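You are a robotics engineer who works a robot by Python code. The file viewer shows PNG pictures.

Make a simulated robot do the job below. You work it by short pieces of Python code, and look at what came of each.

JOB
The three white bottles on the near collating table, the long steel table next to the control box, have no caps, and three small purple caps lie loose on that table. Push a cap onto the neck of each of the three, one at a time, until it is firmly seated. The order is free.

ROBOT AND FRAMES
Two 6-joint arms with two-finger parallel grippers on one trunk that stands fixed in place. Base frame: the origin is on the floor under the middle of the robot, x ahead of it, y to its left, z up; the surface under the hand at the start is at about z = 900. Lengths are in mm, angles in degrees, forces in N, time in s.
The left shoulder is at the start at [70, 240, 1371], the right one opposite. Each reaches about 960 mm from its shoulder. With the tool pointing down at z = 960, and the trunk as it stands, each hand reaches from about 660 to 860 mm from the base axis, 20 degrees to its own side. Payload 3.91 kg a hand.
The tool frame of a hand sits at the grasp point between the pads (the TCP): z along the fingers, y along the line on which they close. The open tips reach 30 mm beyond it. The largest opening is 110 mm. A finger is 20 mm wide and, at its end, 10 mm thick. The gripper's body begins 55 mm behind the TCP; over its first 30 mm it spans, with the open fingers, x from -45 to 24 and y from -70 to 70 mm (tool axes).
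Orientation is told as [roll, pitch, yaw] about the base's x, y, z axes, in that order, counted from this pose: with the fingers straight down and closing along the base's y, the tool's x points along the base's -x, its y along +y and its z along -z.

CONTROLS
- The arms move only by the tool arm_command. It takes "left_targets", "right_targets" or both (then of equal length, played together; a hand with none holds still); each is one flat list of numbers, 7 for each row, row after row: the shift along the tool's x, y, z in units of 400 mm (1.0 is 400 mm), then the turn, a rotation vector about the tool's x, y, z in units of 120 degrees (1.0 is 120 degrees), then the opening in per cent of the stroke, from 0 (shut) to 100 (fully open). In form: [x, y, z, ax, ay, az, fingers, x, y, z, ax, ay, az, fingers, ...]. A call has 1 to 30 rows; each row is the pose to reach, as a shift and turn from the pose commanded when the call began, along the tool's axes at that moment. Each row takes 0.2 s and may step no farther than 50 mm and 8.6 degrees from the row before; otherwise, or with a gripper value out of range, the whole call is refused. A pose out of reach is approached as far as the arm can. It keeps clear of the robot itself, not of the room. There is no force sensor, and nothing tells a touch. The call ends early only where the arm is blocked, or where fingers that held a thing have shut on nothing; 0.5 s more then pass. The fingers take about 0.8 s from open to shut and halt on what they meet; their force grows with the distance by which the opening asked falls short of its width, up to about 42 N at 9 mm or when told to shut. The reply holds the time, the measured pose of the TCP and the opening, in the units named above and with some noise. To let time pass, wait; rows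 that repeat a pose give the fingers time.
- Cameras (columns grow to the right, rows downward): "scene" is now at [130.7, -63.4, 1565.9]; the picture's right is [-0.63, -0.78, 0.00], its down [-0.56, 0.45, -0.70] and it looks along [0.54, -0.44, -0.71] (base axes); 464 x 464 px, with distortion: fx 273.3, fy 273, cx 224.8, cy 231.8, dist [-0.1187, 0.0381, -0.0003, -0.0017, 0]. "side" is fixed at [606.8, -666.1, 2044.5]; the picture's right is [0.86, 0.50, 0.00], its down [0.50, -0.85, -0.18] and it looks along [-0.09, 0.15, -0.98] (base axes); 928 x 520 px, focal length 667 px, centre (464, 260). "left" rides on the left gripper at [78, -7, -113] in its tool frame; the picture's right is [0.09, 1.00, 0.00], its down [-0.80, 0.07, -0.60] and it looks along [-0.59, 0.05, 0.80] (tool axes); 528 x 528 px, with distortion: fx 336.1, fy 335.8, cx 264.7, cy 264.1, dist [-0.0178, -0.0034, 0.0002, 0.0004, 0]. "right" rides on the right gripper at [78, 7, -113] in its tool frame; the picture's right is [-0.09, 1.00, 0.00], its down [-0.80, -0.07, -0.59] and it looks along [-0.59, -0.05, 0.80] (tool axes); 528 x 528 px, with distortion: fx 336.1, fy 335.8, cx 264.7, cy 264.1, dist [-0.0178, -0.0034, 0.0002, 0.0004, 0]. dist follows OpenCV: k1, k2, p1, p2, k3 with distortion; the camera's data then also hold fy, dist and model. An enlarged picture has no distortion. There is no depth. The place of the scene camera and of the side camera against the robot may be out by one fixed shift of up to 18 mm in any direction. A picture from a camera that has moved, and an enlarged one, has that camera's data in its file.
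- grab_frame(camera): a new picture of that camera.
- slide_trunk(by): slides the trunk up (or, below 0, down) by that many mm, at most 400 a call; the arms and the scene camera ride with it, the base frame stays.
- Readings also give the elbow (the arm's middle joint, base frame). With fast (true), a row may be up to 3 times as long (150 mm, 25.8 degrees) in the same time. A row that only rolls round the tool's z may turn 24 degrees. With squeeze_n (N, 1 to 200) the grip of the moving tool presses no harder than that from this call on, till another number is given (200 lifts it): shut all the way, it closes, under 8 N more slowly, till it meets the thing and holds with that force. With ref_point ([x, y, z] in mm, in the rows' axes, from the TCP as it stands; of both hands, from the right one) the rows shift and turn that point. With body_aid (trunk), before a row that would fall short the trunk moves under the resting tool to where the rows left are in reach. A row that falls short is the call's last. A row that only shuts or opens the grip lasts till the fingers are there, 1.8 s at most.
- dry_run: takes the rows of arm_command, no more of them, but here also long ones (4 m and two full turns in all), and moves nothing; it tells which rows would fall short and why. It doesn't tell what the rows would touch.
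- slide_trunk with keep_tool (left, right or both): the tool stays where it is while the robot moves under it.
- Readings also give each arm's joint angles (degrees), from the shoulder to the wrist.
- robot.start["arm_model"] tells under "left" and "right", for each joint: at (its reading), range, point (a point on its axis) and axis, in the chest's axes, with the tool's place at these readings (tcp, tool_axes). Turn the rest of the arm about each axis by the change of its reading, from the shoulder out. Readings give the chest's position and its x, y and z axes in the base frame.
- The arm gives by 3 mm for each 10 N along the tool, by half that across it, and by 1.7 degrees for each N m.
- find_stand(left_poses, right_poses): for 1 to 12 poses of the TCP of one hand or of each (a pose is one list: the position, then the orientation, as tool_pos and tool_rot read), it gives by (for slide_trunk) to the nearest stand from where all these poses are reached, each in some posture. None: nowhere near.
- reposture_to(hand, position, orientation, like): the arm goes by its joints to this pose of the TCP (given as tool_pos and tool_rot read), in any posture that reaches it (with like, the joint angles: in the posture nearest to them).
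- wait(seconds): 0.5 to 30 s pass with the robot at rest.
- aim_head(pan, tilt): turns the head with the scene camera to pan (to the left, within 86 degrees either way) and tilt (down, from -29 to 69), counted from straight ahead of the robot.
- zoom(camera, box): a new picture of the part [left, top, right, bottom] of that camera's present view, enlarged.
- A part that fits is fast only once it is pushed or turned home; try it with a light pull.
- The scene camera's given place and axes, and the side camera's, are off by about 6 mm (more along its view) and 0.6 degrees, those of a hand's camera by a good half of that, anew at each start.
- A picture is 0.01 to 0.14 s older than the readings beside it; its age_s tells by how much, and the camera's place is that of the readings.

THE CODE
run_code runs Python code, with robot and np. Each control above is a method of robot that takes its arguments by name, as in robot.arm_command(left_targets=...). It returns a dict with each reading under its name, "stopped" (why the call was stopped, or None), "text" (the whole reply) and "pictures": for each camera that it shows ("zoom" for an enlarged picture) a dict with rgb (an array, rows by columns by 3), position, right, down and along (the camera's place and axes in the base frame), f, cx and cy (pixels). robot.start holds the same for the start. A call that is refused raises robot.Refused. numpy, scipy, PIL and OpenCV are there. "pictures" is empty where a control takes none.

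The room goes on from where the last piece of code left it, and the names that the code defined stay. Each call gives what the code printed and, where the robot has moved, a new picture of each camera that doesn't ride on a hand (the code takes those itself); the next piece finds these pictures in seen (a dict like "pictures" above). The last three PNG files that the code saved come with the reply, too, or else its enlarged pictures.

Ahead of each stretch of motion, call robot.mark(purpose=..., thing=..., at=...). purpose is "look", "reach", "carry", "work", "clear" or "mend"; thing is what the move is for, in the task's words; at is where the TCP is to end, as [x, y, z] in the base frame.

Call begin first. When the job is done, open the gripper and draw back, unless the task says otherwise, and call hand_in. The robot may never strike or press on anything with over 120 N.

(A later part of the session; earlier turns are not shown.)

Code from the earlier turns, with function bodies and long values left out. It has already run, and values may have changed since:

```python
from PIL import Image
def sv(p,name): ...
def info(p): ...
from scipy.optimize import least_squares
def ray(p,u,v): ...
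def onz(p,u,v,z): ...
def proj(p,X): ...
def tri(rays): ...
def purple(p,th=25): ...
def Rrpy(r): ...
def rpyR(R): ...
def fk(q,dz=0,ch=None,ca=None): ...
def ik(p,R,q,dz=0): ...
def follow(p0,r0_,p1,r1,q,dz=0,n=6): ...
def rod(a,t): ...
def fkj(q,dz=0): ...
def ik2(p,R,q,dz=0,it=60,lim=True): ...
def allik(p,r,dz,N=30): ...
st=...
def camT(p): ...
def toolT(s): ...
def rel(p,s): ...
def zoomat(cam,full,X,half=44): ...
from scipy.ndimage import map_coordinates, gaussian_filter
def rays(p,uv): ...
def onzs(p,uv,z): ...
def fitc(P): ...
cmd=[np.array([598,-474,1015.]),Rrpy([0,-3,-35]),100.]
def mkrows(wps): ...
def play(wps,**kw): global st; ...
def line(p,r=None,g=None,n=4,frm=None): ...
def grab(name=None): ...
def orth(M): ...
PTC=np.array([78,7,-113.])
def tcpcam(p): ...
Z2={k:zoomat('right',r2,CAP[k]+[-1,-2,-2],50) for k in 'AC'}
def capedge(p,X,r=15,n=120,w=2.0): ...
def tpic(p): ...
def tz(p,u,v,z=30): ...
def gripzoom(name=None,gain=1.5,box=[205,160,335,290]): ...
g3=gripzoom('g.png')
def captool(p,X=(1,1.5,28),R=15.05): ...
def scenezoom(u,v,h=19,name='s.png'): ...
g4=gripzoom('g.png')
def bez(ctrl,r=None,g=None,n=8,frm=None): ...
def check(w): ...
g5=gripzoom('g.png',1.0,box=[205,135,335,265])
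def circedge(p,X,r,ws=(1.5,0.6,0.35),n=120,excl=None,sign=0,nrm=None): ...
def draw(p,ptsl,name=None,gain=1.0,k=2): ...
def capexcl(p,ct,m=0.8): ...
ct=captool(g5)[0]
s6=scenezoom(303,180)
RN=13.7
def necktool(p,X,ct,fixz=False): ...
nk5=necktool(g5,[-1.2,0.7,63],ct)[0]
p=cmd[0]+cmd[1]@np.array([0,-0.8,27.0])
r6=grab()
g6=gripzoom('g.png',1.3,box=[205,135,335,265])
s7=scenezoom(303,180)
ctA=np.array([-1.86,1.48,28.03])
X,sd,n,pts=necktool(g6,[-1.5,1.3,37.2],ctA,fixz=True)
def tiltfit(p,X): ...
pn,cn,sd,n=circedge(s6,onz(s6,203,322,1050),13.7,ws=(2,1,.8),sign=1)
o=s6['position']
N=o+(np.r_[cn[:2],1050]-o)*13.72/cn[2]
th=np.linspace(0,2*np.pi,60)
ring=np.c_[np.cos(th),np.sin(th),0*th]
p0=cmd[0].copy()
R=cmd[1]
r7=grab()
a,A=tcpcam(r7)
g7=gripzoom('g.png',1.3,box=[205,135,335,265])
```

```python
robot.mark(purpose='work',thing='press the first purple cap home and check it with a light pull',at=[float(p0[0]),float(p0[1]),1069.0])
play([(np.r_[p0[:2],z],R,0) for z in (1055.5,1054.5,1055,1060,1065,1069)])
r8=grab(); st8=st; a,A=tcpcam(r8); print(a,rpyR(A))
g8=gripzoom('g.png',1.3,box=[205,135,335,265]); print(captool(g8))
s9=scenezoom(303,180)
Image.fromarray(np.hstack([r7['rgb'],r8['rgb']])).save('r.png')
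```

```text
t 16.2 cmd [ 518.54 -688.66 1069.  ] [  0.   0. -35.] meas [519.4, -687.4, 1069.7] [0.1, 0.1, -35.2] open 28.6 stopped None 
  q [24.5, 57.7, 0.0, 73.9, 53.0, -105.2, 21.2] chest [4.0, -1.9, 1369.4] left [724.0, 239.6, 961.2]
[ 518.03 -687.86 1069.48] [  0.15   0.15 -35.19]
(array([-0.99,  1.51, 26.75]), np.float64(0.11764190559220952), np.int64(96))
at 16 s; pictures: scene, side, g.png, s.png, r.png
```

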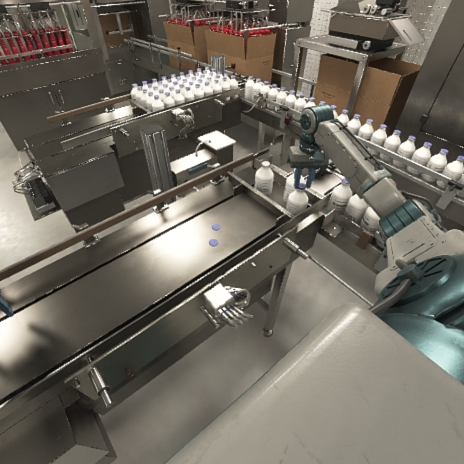

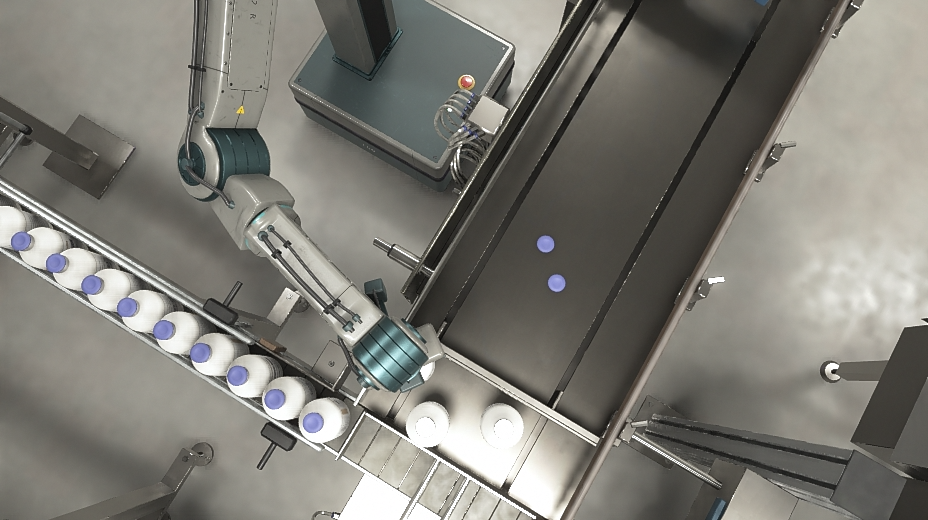

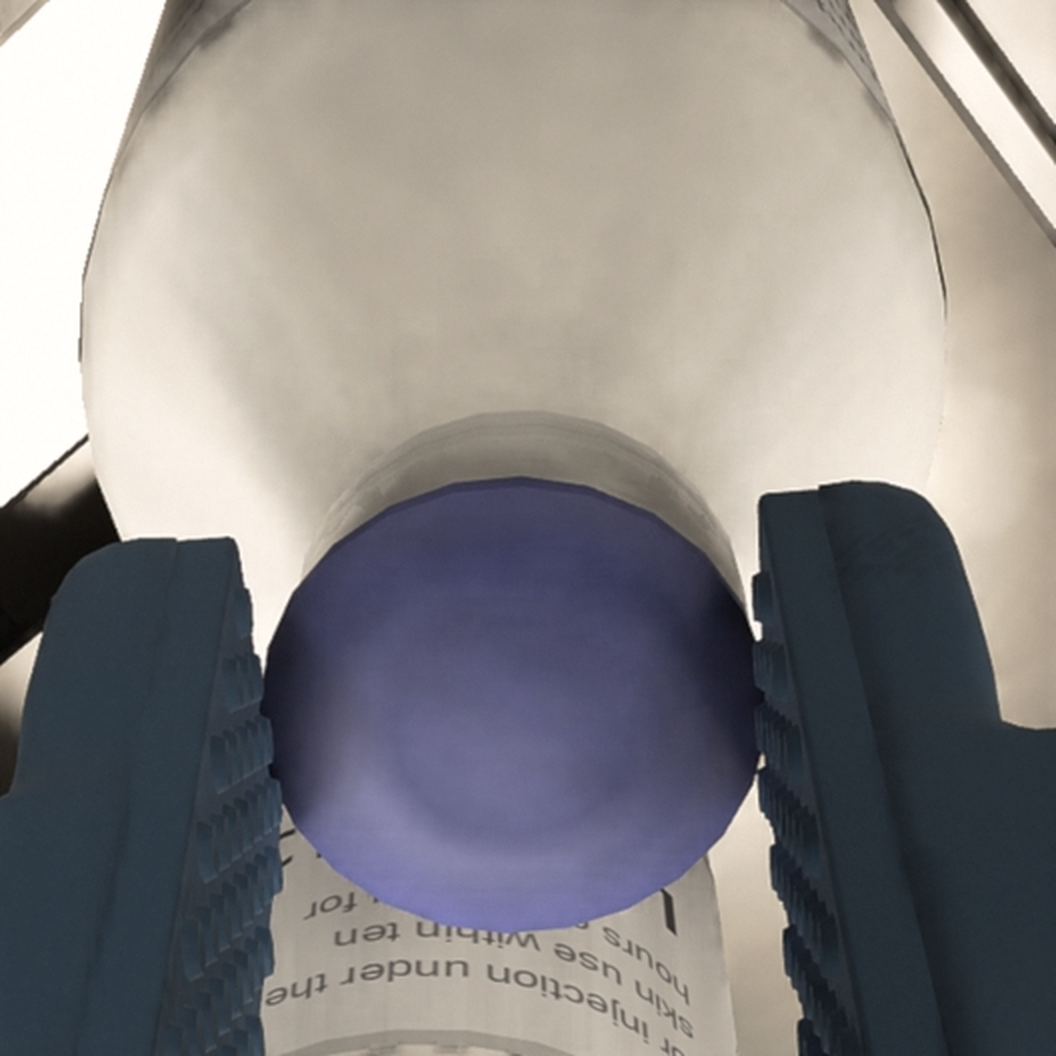

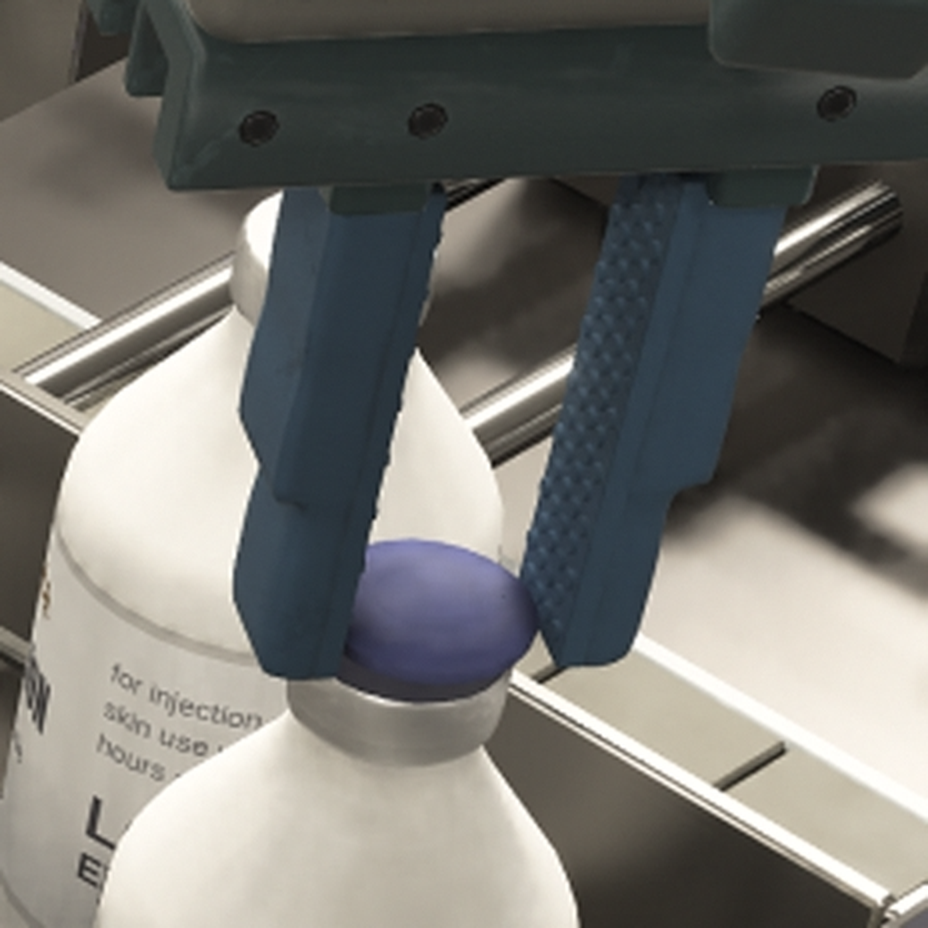

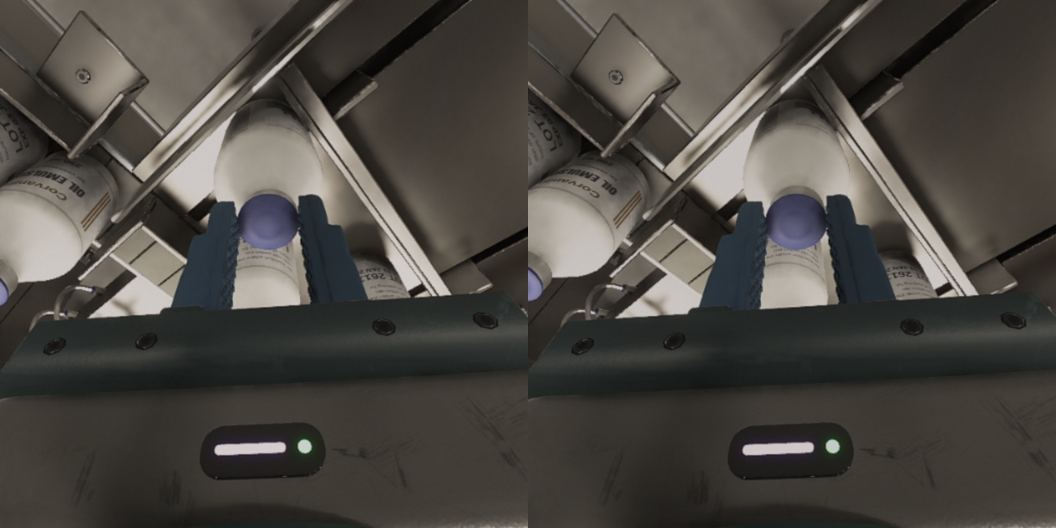

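```python
robot.mark(purpose='mend',thing='lift the first purple cap clear and set it on the neck again',at=[float(p0[0]),float(p0[1]),1073.0])
play([(np.r_[p0[:2],z],R,0) for z in (1078,1087,1088,1080,1073)])
r9=grab(); a,A=tcpcam(r9); print(a,rpyR(A))
g9=gripzoom('g.png',1.3,box=[205,135,335,265]); print(captool(g9))
print(necktool(g9,[-1.8,1.5,37.4],ctA,fixz=True)[:3],necktool(g9,[-1.8,1.5,37.4],ctA)[:3])
s10=scenezoom(303,180)
```

```text
t 17.7 cmd [ 518.54 -688.66 1073.  ] [  0.   0. -35.] meas [520.4, -690.9, 1073.2] [0.1, 0.1, -35.2] open 28.6 stopped None 
  q [24.9, 57.9, 0.0, 73.7, 53.0, -105.6, 21.0] chest [4.4, -2.2, 1369.4] left [723.8, 239.0, 960.8]
[ 518.55 -689.38 1073.75] [  0.22   0.17 -35.24]
(array([-1.03,  1.5 , 26.81]), np.float64(0.12737371144363238), np.int64(96))
(array([-1.62,  3.15, 37.4 ]), np.float64(0.04551243338395464), 35) (array([-2.49,  3.14, 39.44]), np.float64(0.03907720460517276), 35)
at 18 s; pictures: scene, side, g.png, s.png
```

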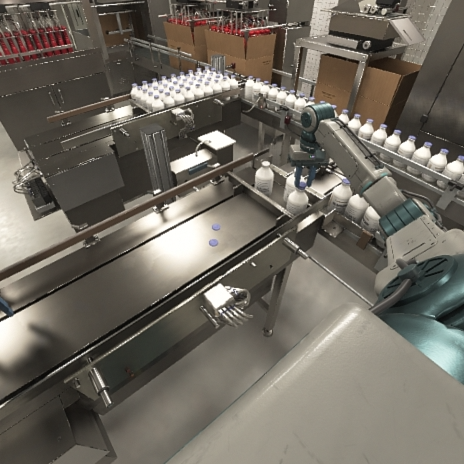

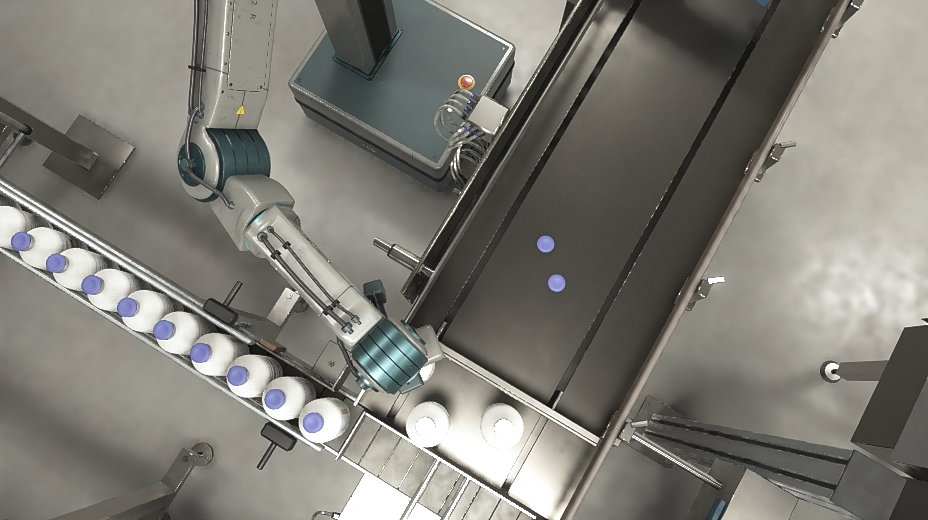

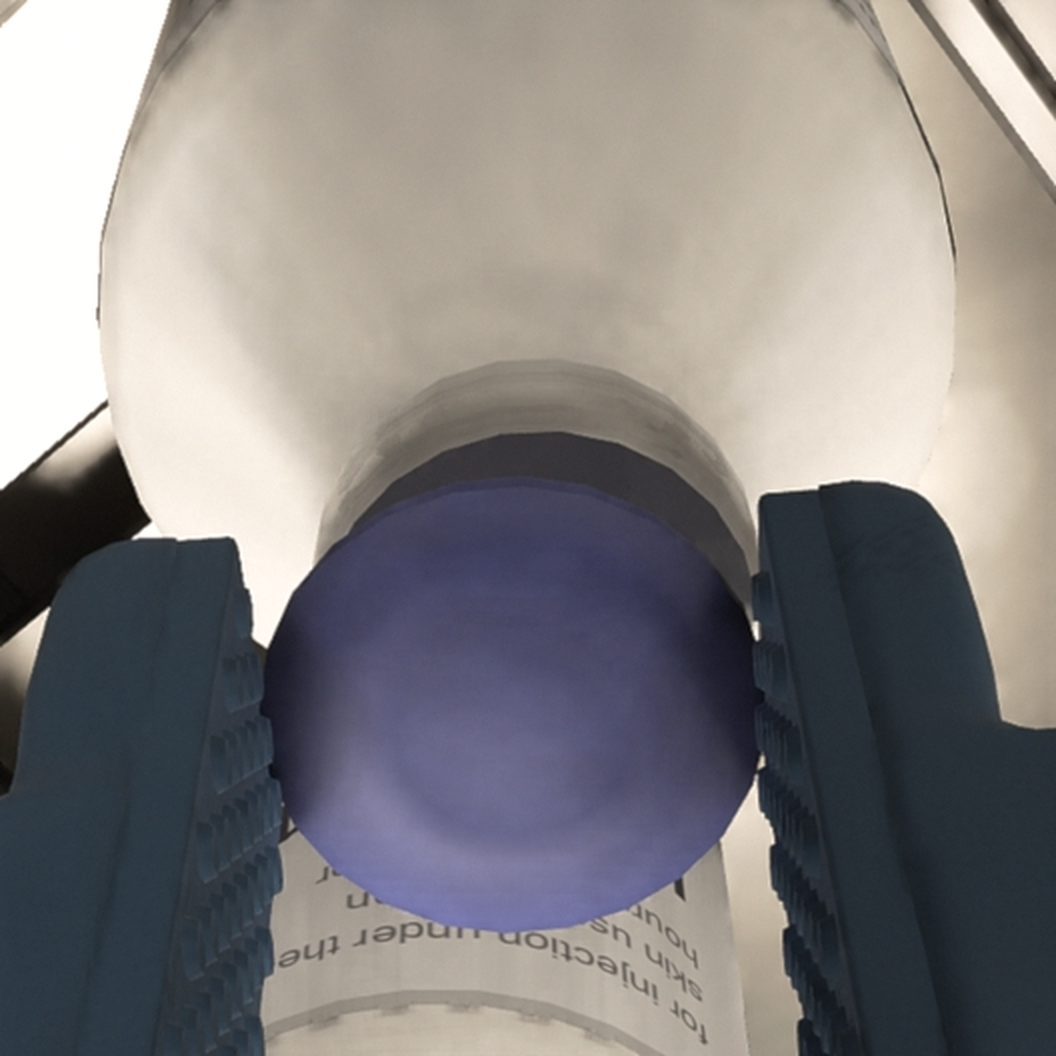

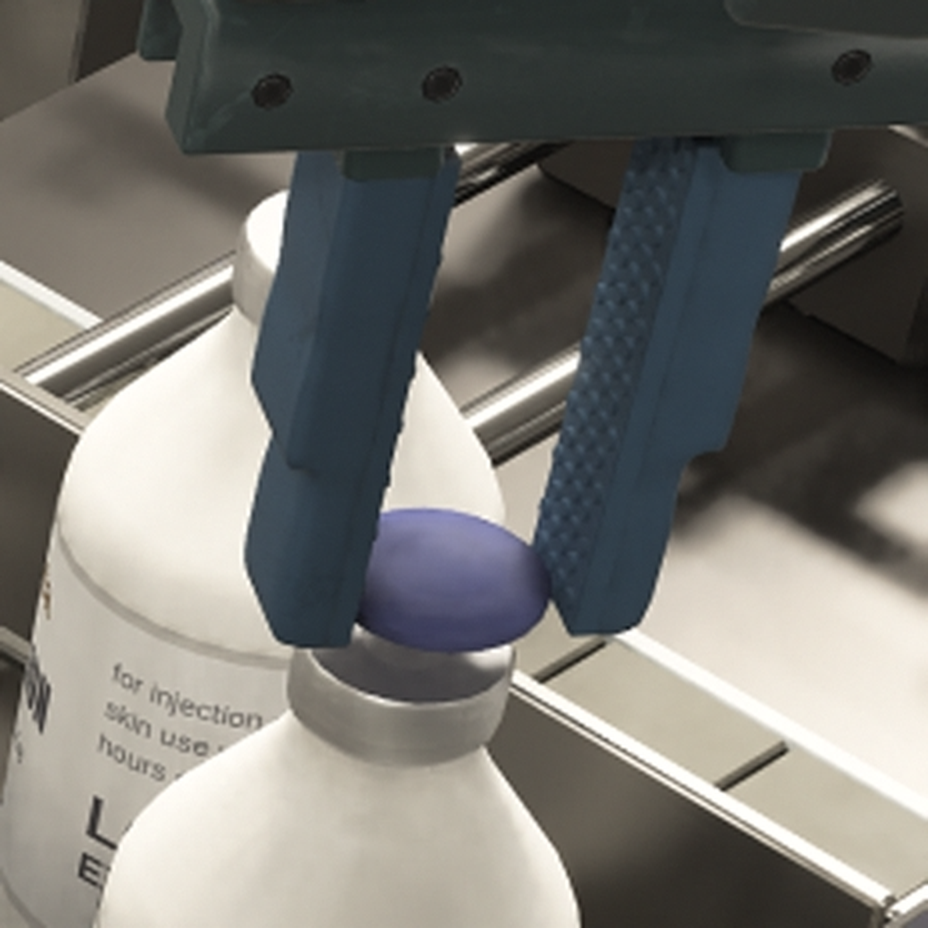

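```python
def arcfit(p,X,Rr,up=np.array([0,0,1.]),span=58,ws=(1.3,0.6,0.4),excl=None,free=False):
    # outer edge (dark inside, bright outside) of a level circle, in the tool frame; 'up' = base down direction in tool axes
    tp=tpic(p); S=gaussian_filter(p['rgb'].astype(float).mean(2),1.0); X=np.array(X,float)
    e1=np.array([1.,0,0]);e1-=up*(e1@up);e1/=np.linalg.norm(e1);e2=np.cross(up,e1)
    for ww in ws:
        rr=np.linspace(Rr-ww,Rr+ww,81); pts=[]
        for t in np.radians(np.linspace(-span,span,60)):
            uv=proj(tp,X+np.outer(rr,np.cos(t)*e1+np.sin(t)*e2))
            if excl is not None and excl(uv): continue
            g=np.gradient(map_coordinates(S,[uv[:,1]-.5,uv[:,0]-.5],order=1,mode='nearest')); pts.append(uv[gaussian_filter(g,2).argmax()])
        pts=np.array(pts); d=rays(tp,pts); P=PTC+d*(((X-PTC)@up)/(d@up))[:,None]-X; P=np.c_[P@e1,P@e2]
        s=least_squares(lambda x:np.linalg.norm(P-x,axis=1)-Rr,[0,0],loss='cauchy',f_scale=0.1); X=X+s.x[0]*e1+s.x[1]*e2
    return X,float(np.round(np.median(np.abs(s.fun)),3)),len(pts),pts
for g,X in [(g5,nk5),(g6,[-1.87,1.5,37.2]),(g9,[-1.62,3.15,37.4]),(g8,[-2.3,1.6,33.6]),(g7,[-1.9,1.7,29.3])]:
    print(X,arcfit(g,np.array(X)+[0,0,10],14.1,excl=capexcl(g,ctA,0.3))[:3])
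p1=p0+R@np.array([0,0.8,0]); p1[2]=1067.5
robot.mark(purpose='mend',thing='set the first purple cap on the neck again',at=[float(x) for x in p1])
play(line(p1,n=3))
r10=grab(); a,A=tcpcam(r10); print(a,rpyR(A))
g10=gripzoom(box=[205,135,335,265])
X,sd,n,pts=arcfit(g10,[-1.8,1.8,42],14.1,excl=capexcl(g10,ctA,0.3)); print(X,sd,n); draw(g10,[pts],'g.png',1.2)
s11=scenezoom(303,180)
```

```text
[-1.83  0.68 64.36] (array([-1.83,  0.67, 74.36]), 0.055, 60)
[-1.87, 1.5, 37.2] (array([-1.84,  1.54, 47.2 ]), 0.054, 60)
[-1.62, 3.15, 37.4] (array([-1.63,  3.19, 47.4 ]), 0.064, 60)
[-2.3, 1.6, 33.6] (array([-3.27,  1.97, 43.6 ]), 0.067, 60)
[-1.9, 1.7, 29.3] (array([-3.08,  2.  , 39.3 ]), 0.043, 55)
t 18.9 cmd [ 519.  -688.  1067.5] [  0.   0. -35.] meas [519.5, -689.3, 1065.8] [0.1, 0.1, -35.2] open 28.6 stopped None 
  q [24.4, 57.5, 0.0, 73.9, 52.8, -105.1, 21.2] chest [4.3, -2.3, 1369.4] left [723.7, 239.1, 960.8]
[ 519.88 -687.43 1067.33] [  0.11   0.04 -35.18]
[-3.27  1.2  42.  ] 0.066 60
at 19 s; pictures: scene, side, g.png, s.png
```

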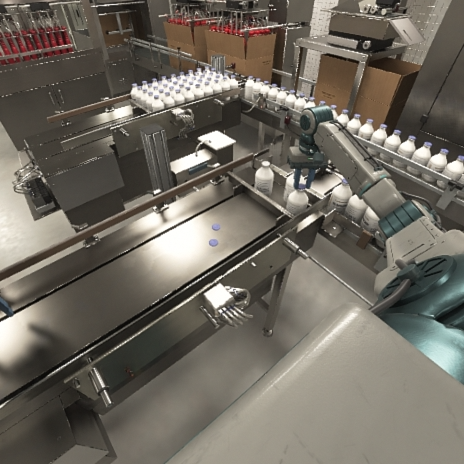

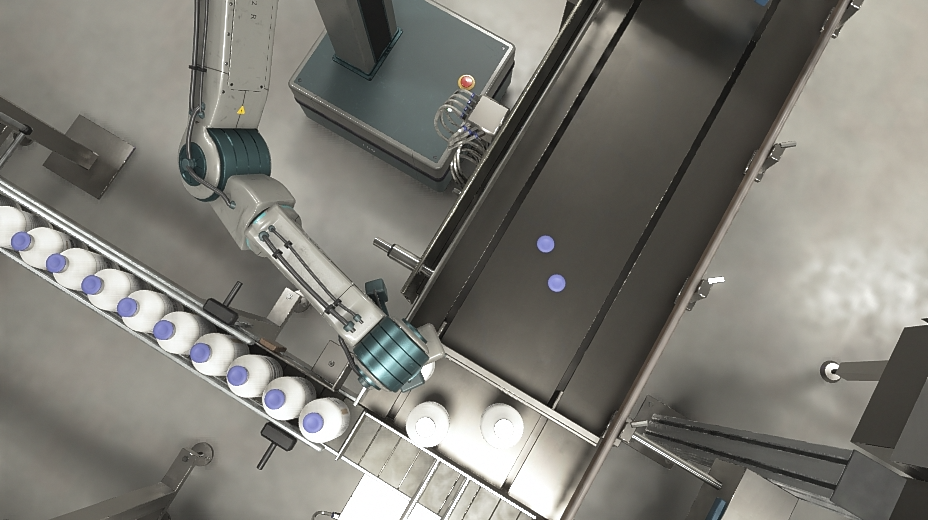

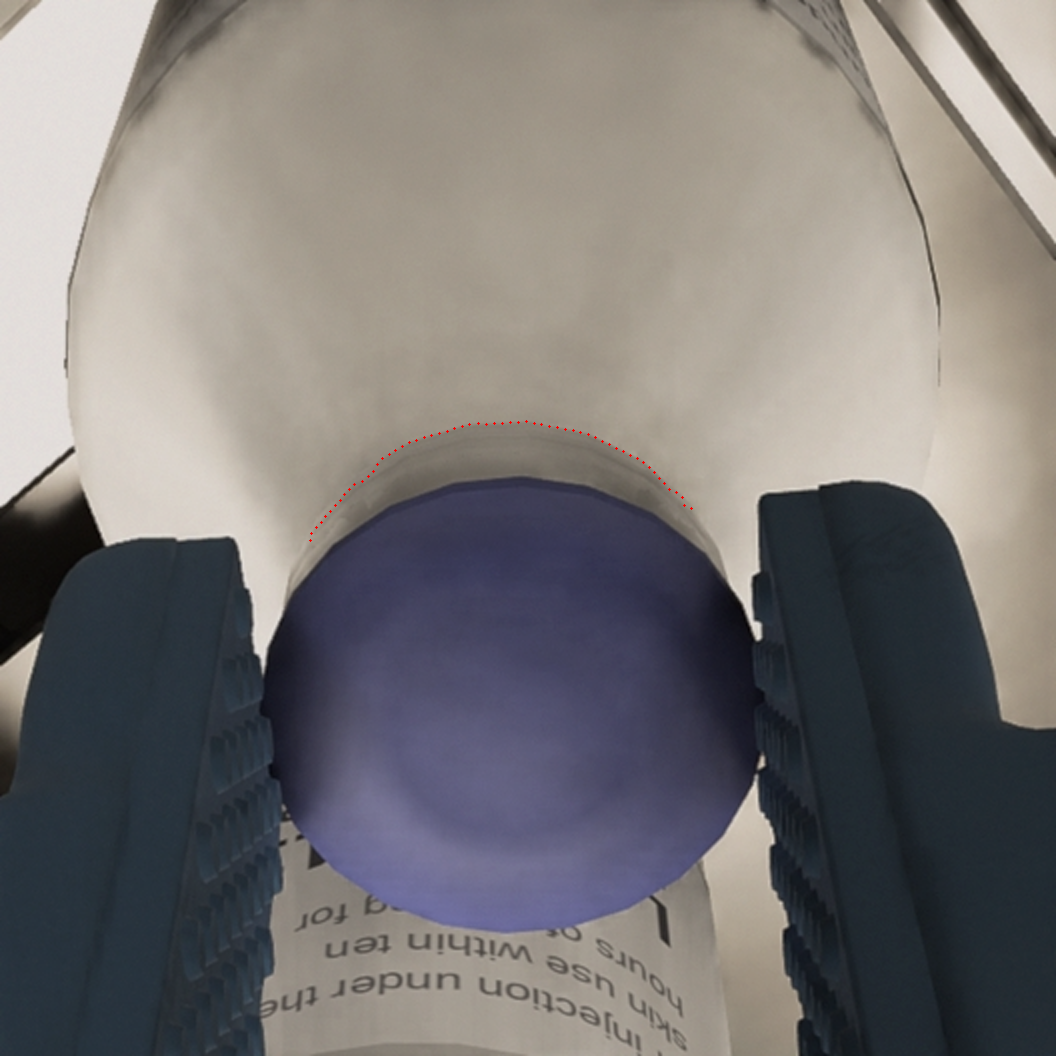

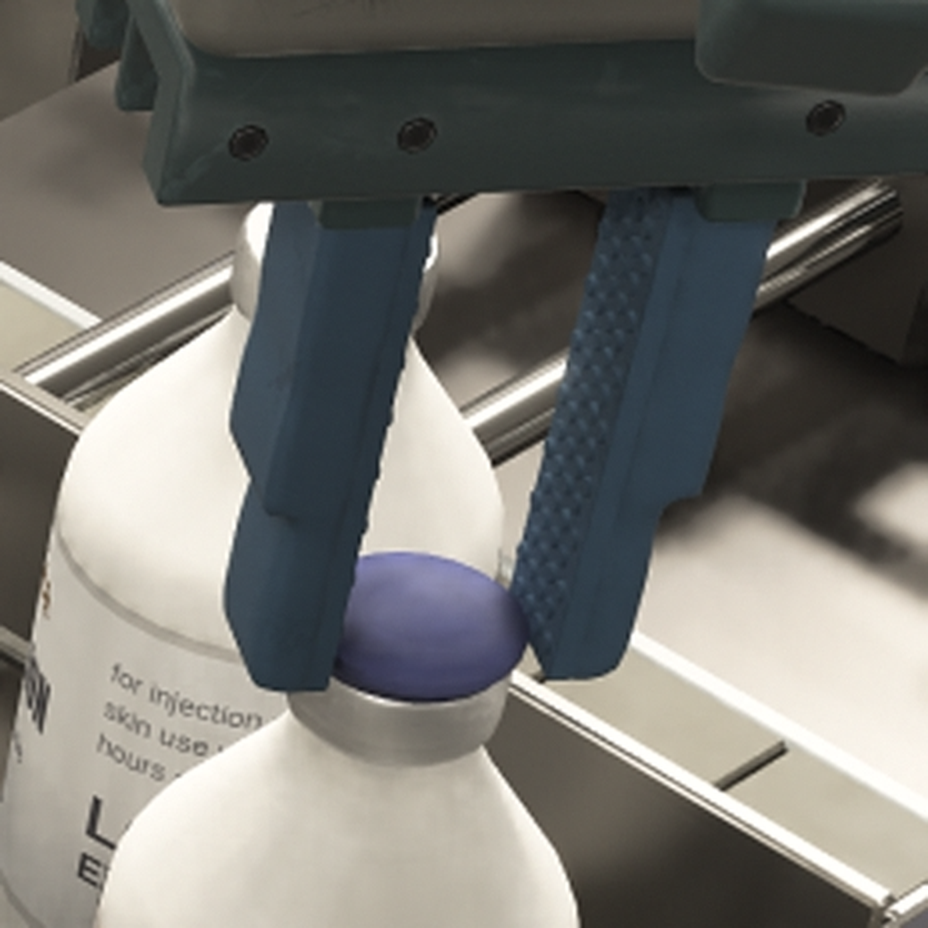

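```python
p2=p1+R@np.array([-1.3,-0.2,0]); 
robot.mark(purpose='mend',thing='set the first purple cap on the neck again',at=[float(p2[0]),float(p2[1]),1066.0])
play([(np.r_[p2[:2],z],R,0) for z in (1067,1066)])
r11=grab(); a,A=tcpcam(r11); print(a,rpyR(A))
g11=gripzoom(box=[205,135,335,265])
X,sd,n,pts=arcfit(g11,[-2.2,1.5,40.5],14.1,excl=capexcl(g11,ctA,0.3)); print(X,sd,n); draw(g11,[pts],'g.png',1.2)
s12=scenezoom(303,180)
```

```text
t 19.6 cmd [ 519.95 -688.91 1066.  ] [  0.   0. -35.] meas [519.5, -688.7, 1064.5] [0.1, 0.1, -35.2] open 28.6 stopped None 
  q [24.6, 57.3, 0.0, 73.5, 52.5, -105.0, 20.9] chest [4.4, -2.2, 1369.4] left [723.8, 239.1, 960.8]
[ 519.16 -687.49 1065.11] [  0.23   0.2  -35.3 ]
[-2.21  1.06 40.5 ] 0.065 60
at 20 s; pictures: scene, side, g.png, s.png
```

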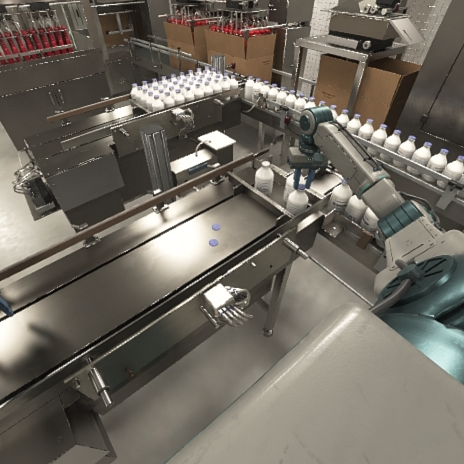

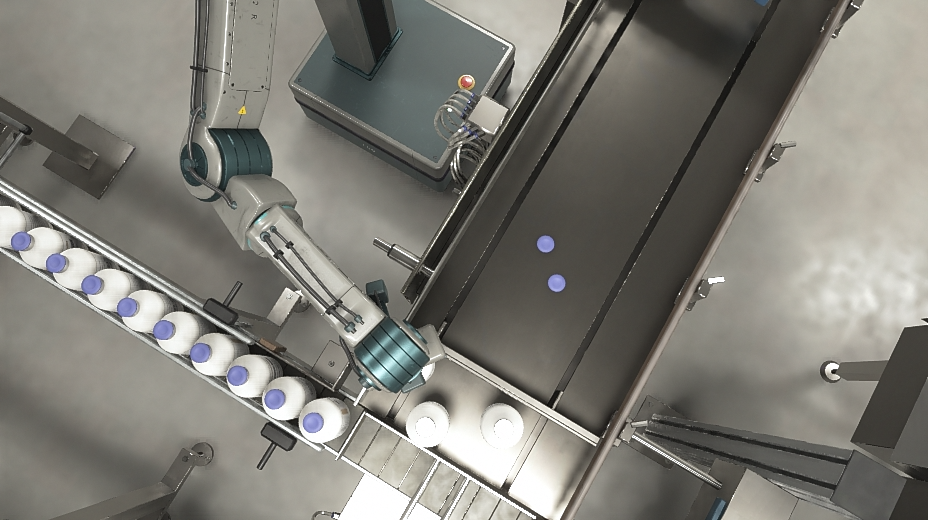

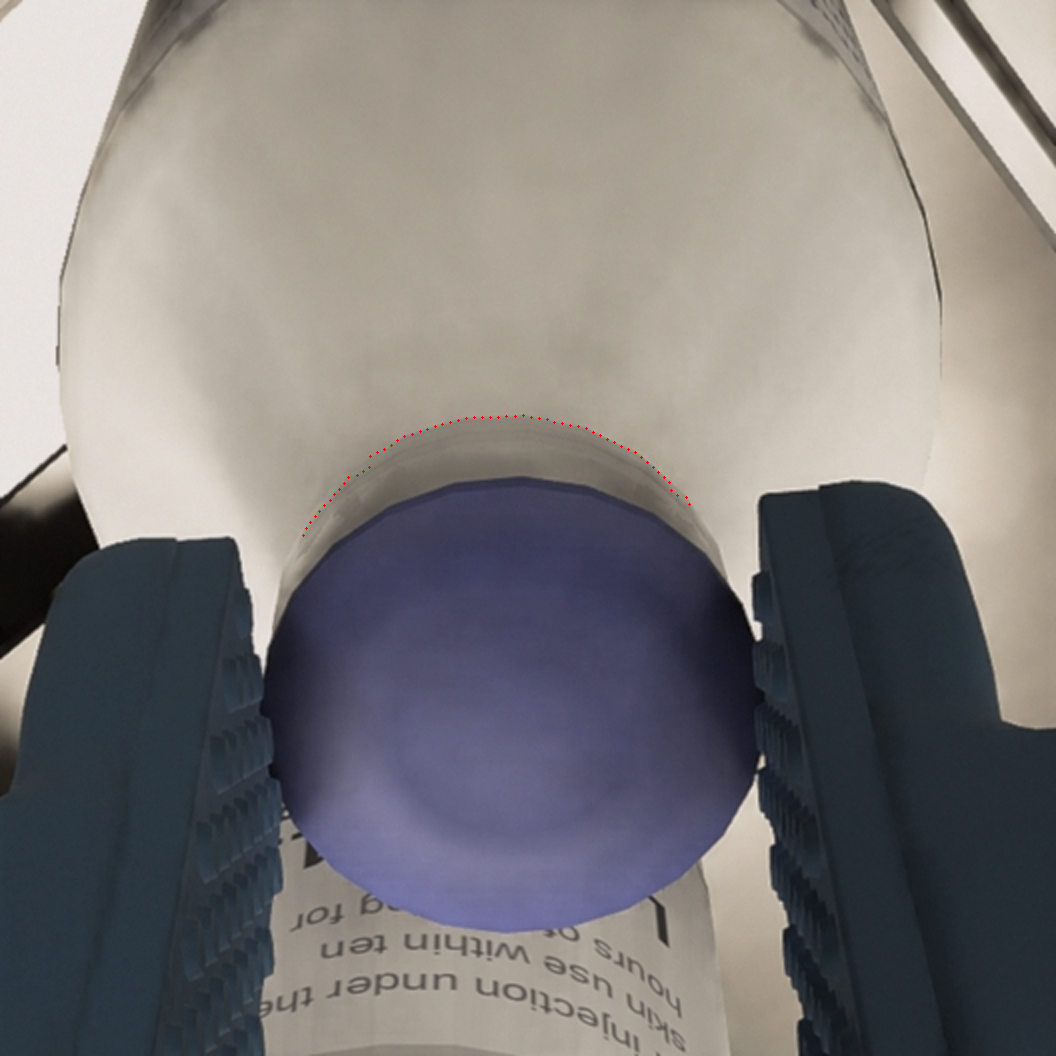

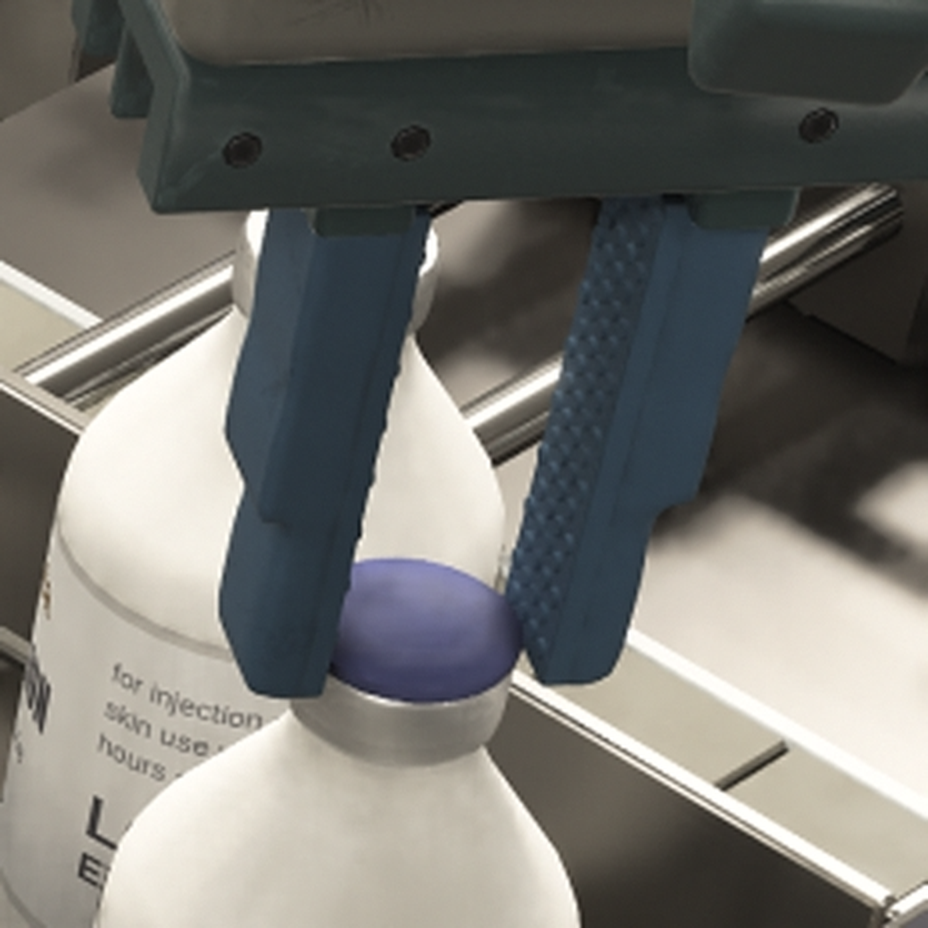

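```python
p2=p2+R@np.array([-0.1,-0.3,0])
robot.mark(purpose='work',thing='press the first purple cap home on the bottle neck',at=[float(p2[0]),float(p2[1]),1049.5])
play([(np.r_[p2[:2],z],R,0) for z in (1064,1060,1056,1052,1049.5,1049.5)],squeeze_n=30)
r12=grab(); a,A=tcpcam(r12); print(a,rpyR(A))
g12=gripzoom(box=[205,135,335,265]); print(captool(g12))
X,sd,n,pts=arcfit(g12,[-2.2,1.5,39.3],14.1,excl=capexcl(g12,ctA,0.3)); print(X,sd,n); draw(g12,[pts],'g.png',1.2)
s13=scenezoom(303,180)
```

```text
t 20.8 cmd [ 519.86 -689.21 1049.5 ] [  0.   0. -35.] meas [518.5, -686.7, 1063.1] [-0.5, -0.6, -35.3] open 28.6 stopped None 
  q [24.5, 56.8, 0.0, 72.9, 51.3, -104.0, 20.4] chest [1.6, 2.1, 1370.1] left [723.1, 240.3, 960.7]
[ 519.3  -687.32 1064.23] [ -0.43  -0.71 -35.15]
(array([-1.26,  1.49, 27.19]), np.float64(0.11606700798067339), np.int64(103))
[-2.65  1.1  39.3 ] 0.051 60
at 21 s; pictures: scene, side, g.png, s.png
```

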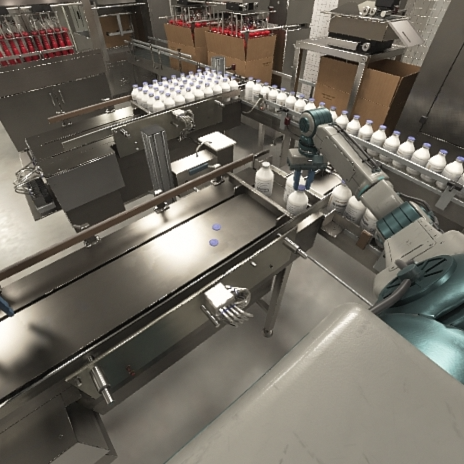

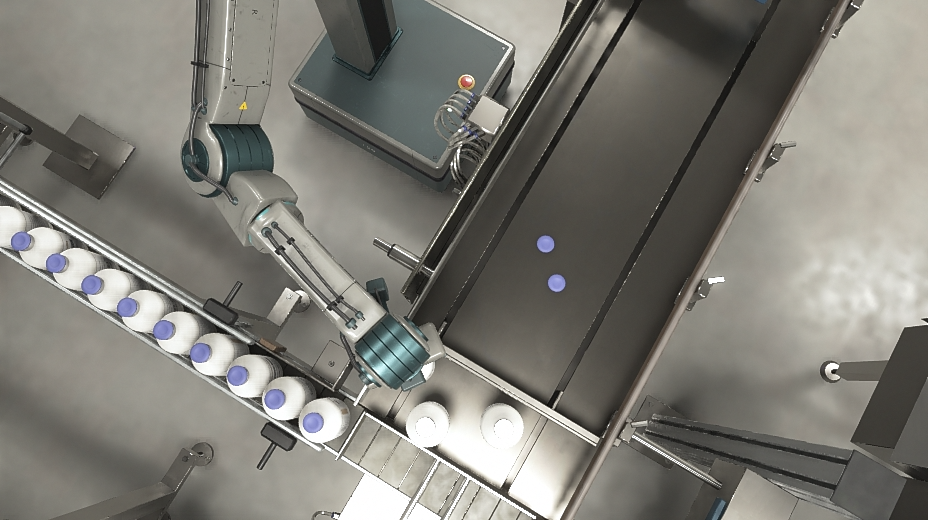

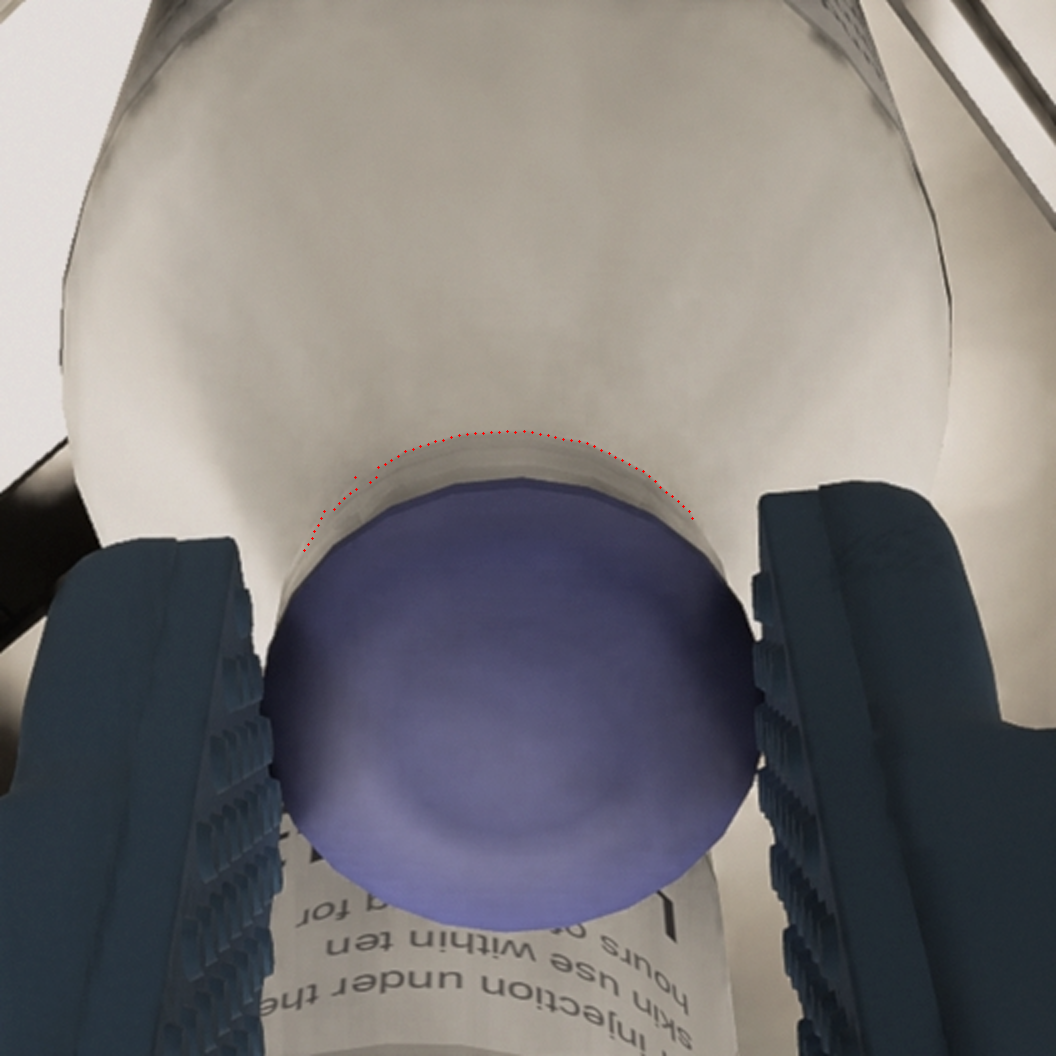

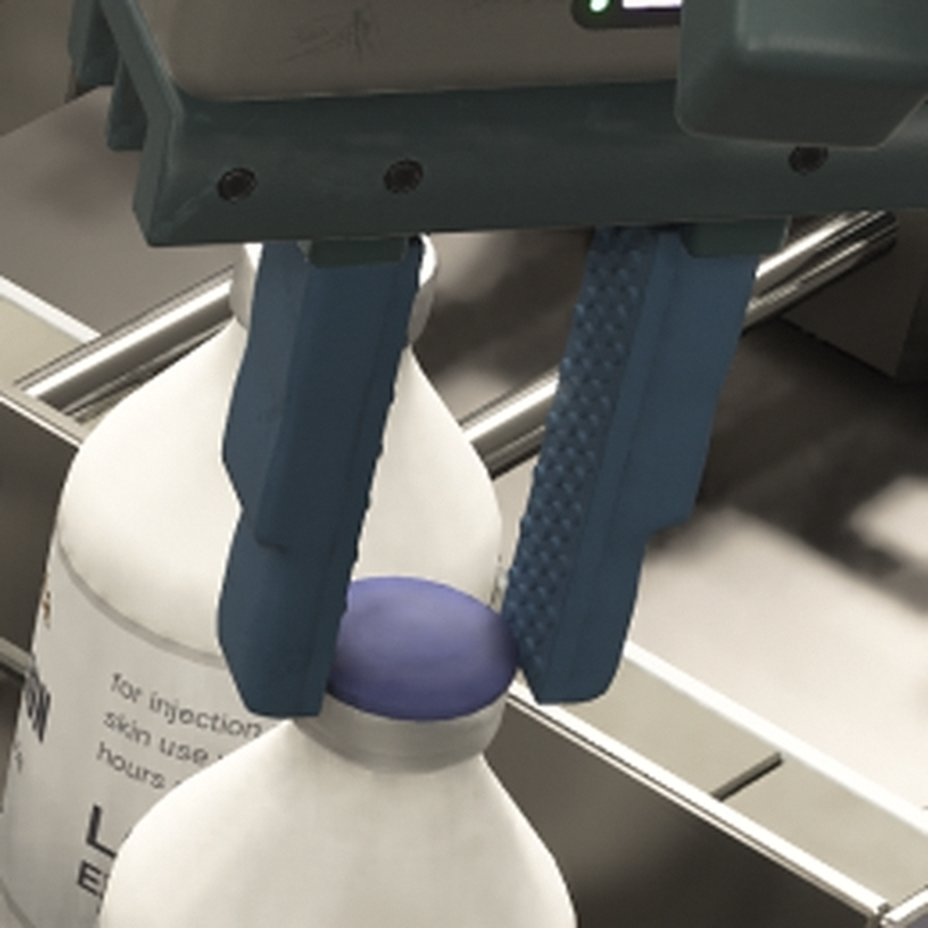

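```python
robot.mark(purpose='work',thing='check the first purple cap with a light pull',at=[float(p2[0]),float(p2[1]),1069.0])
play([(np.r_[p2[:2],z],R,0) for z in (1055,1061,1065,1067,1069)])
r13=grab(); a,A=tcpcam(r13); print(a,rpyR(A))
g13=gripzoom(box=[205,135,335,265]); print(captool(g13))
X,sd,n,pts=arcfit(g13,[-2.4,1.2,39.8],14.1,excl=capexcl(g13,ctA,0.3)); print(X,sd,n); draw(g13,[pts],'g.png',1.2)
s14=scenezoom(303,180)
```

```text
t 22.3 cmd [ 519.86 -689.21 1069.  ] [  0.   0. -35.] meas [520.3, -687.6, 1069.0] [0.0, 0.1, -35.1] open 28.6 stopped None 
  q [24.8, 57.4, 0.0, 73.7, 52.6, -105.3, 21.1] chest [3.5, -1.3, 1371.0] left [723.5, 240.2, 960.2]
[ 520.88 -687.25 1068.58] [  0.15   0.07 -35.28]
(array([-1.03,  1.47, 26.85]), np.float64(0.12528001962271262), np.int64(96))
[-2.27  1.43 39.8 ] 0.269 60
at 22 s; pictures: scene, side, g.png, s.png
```

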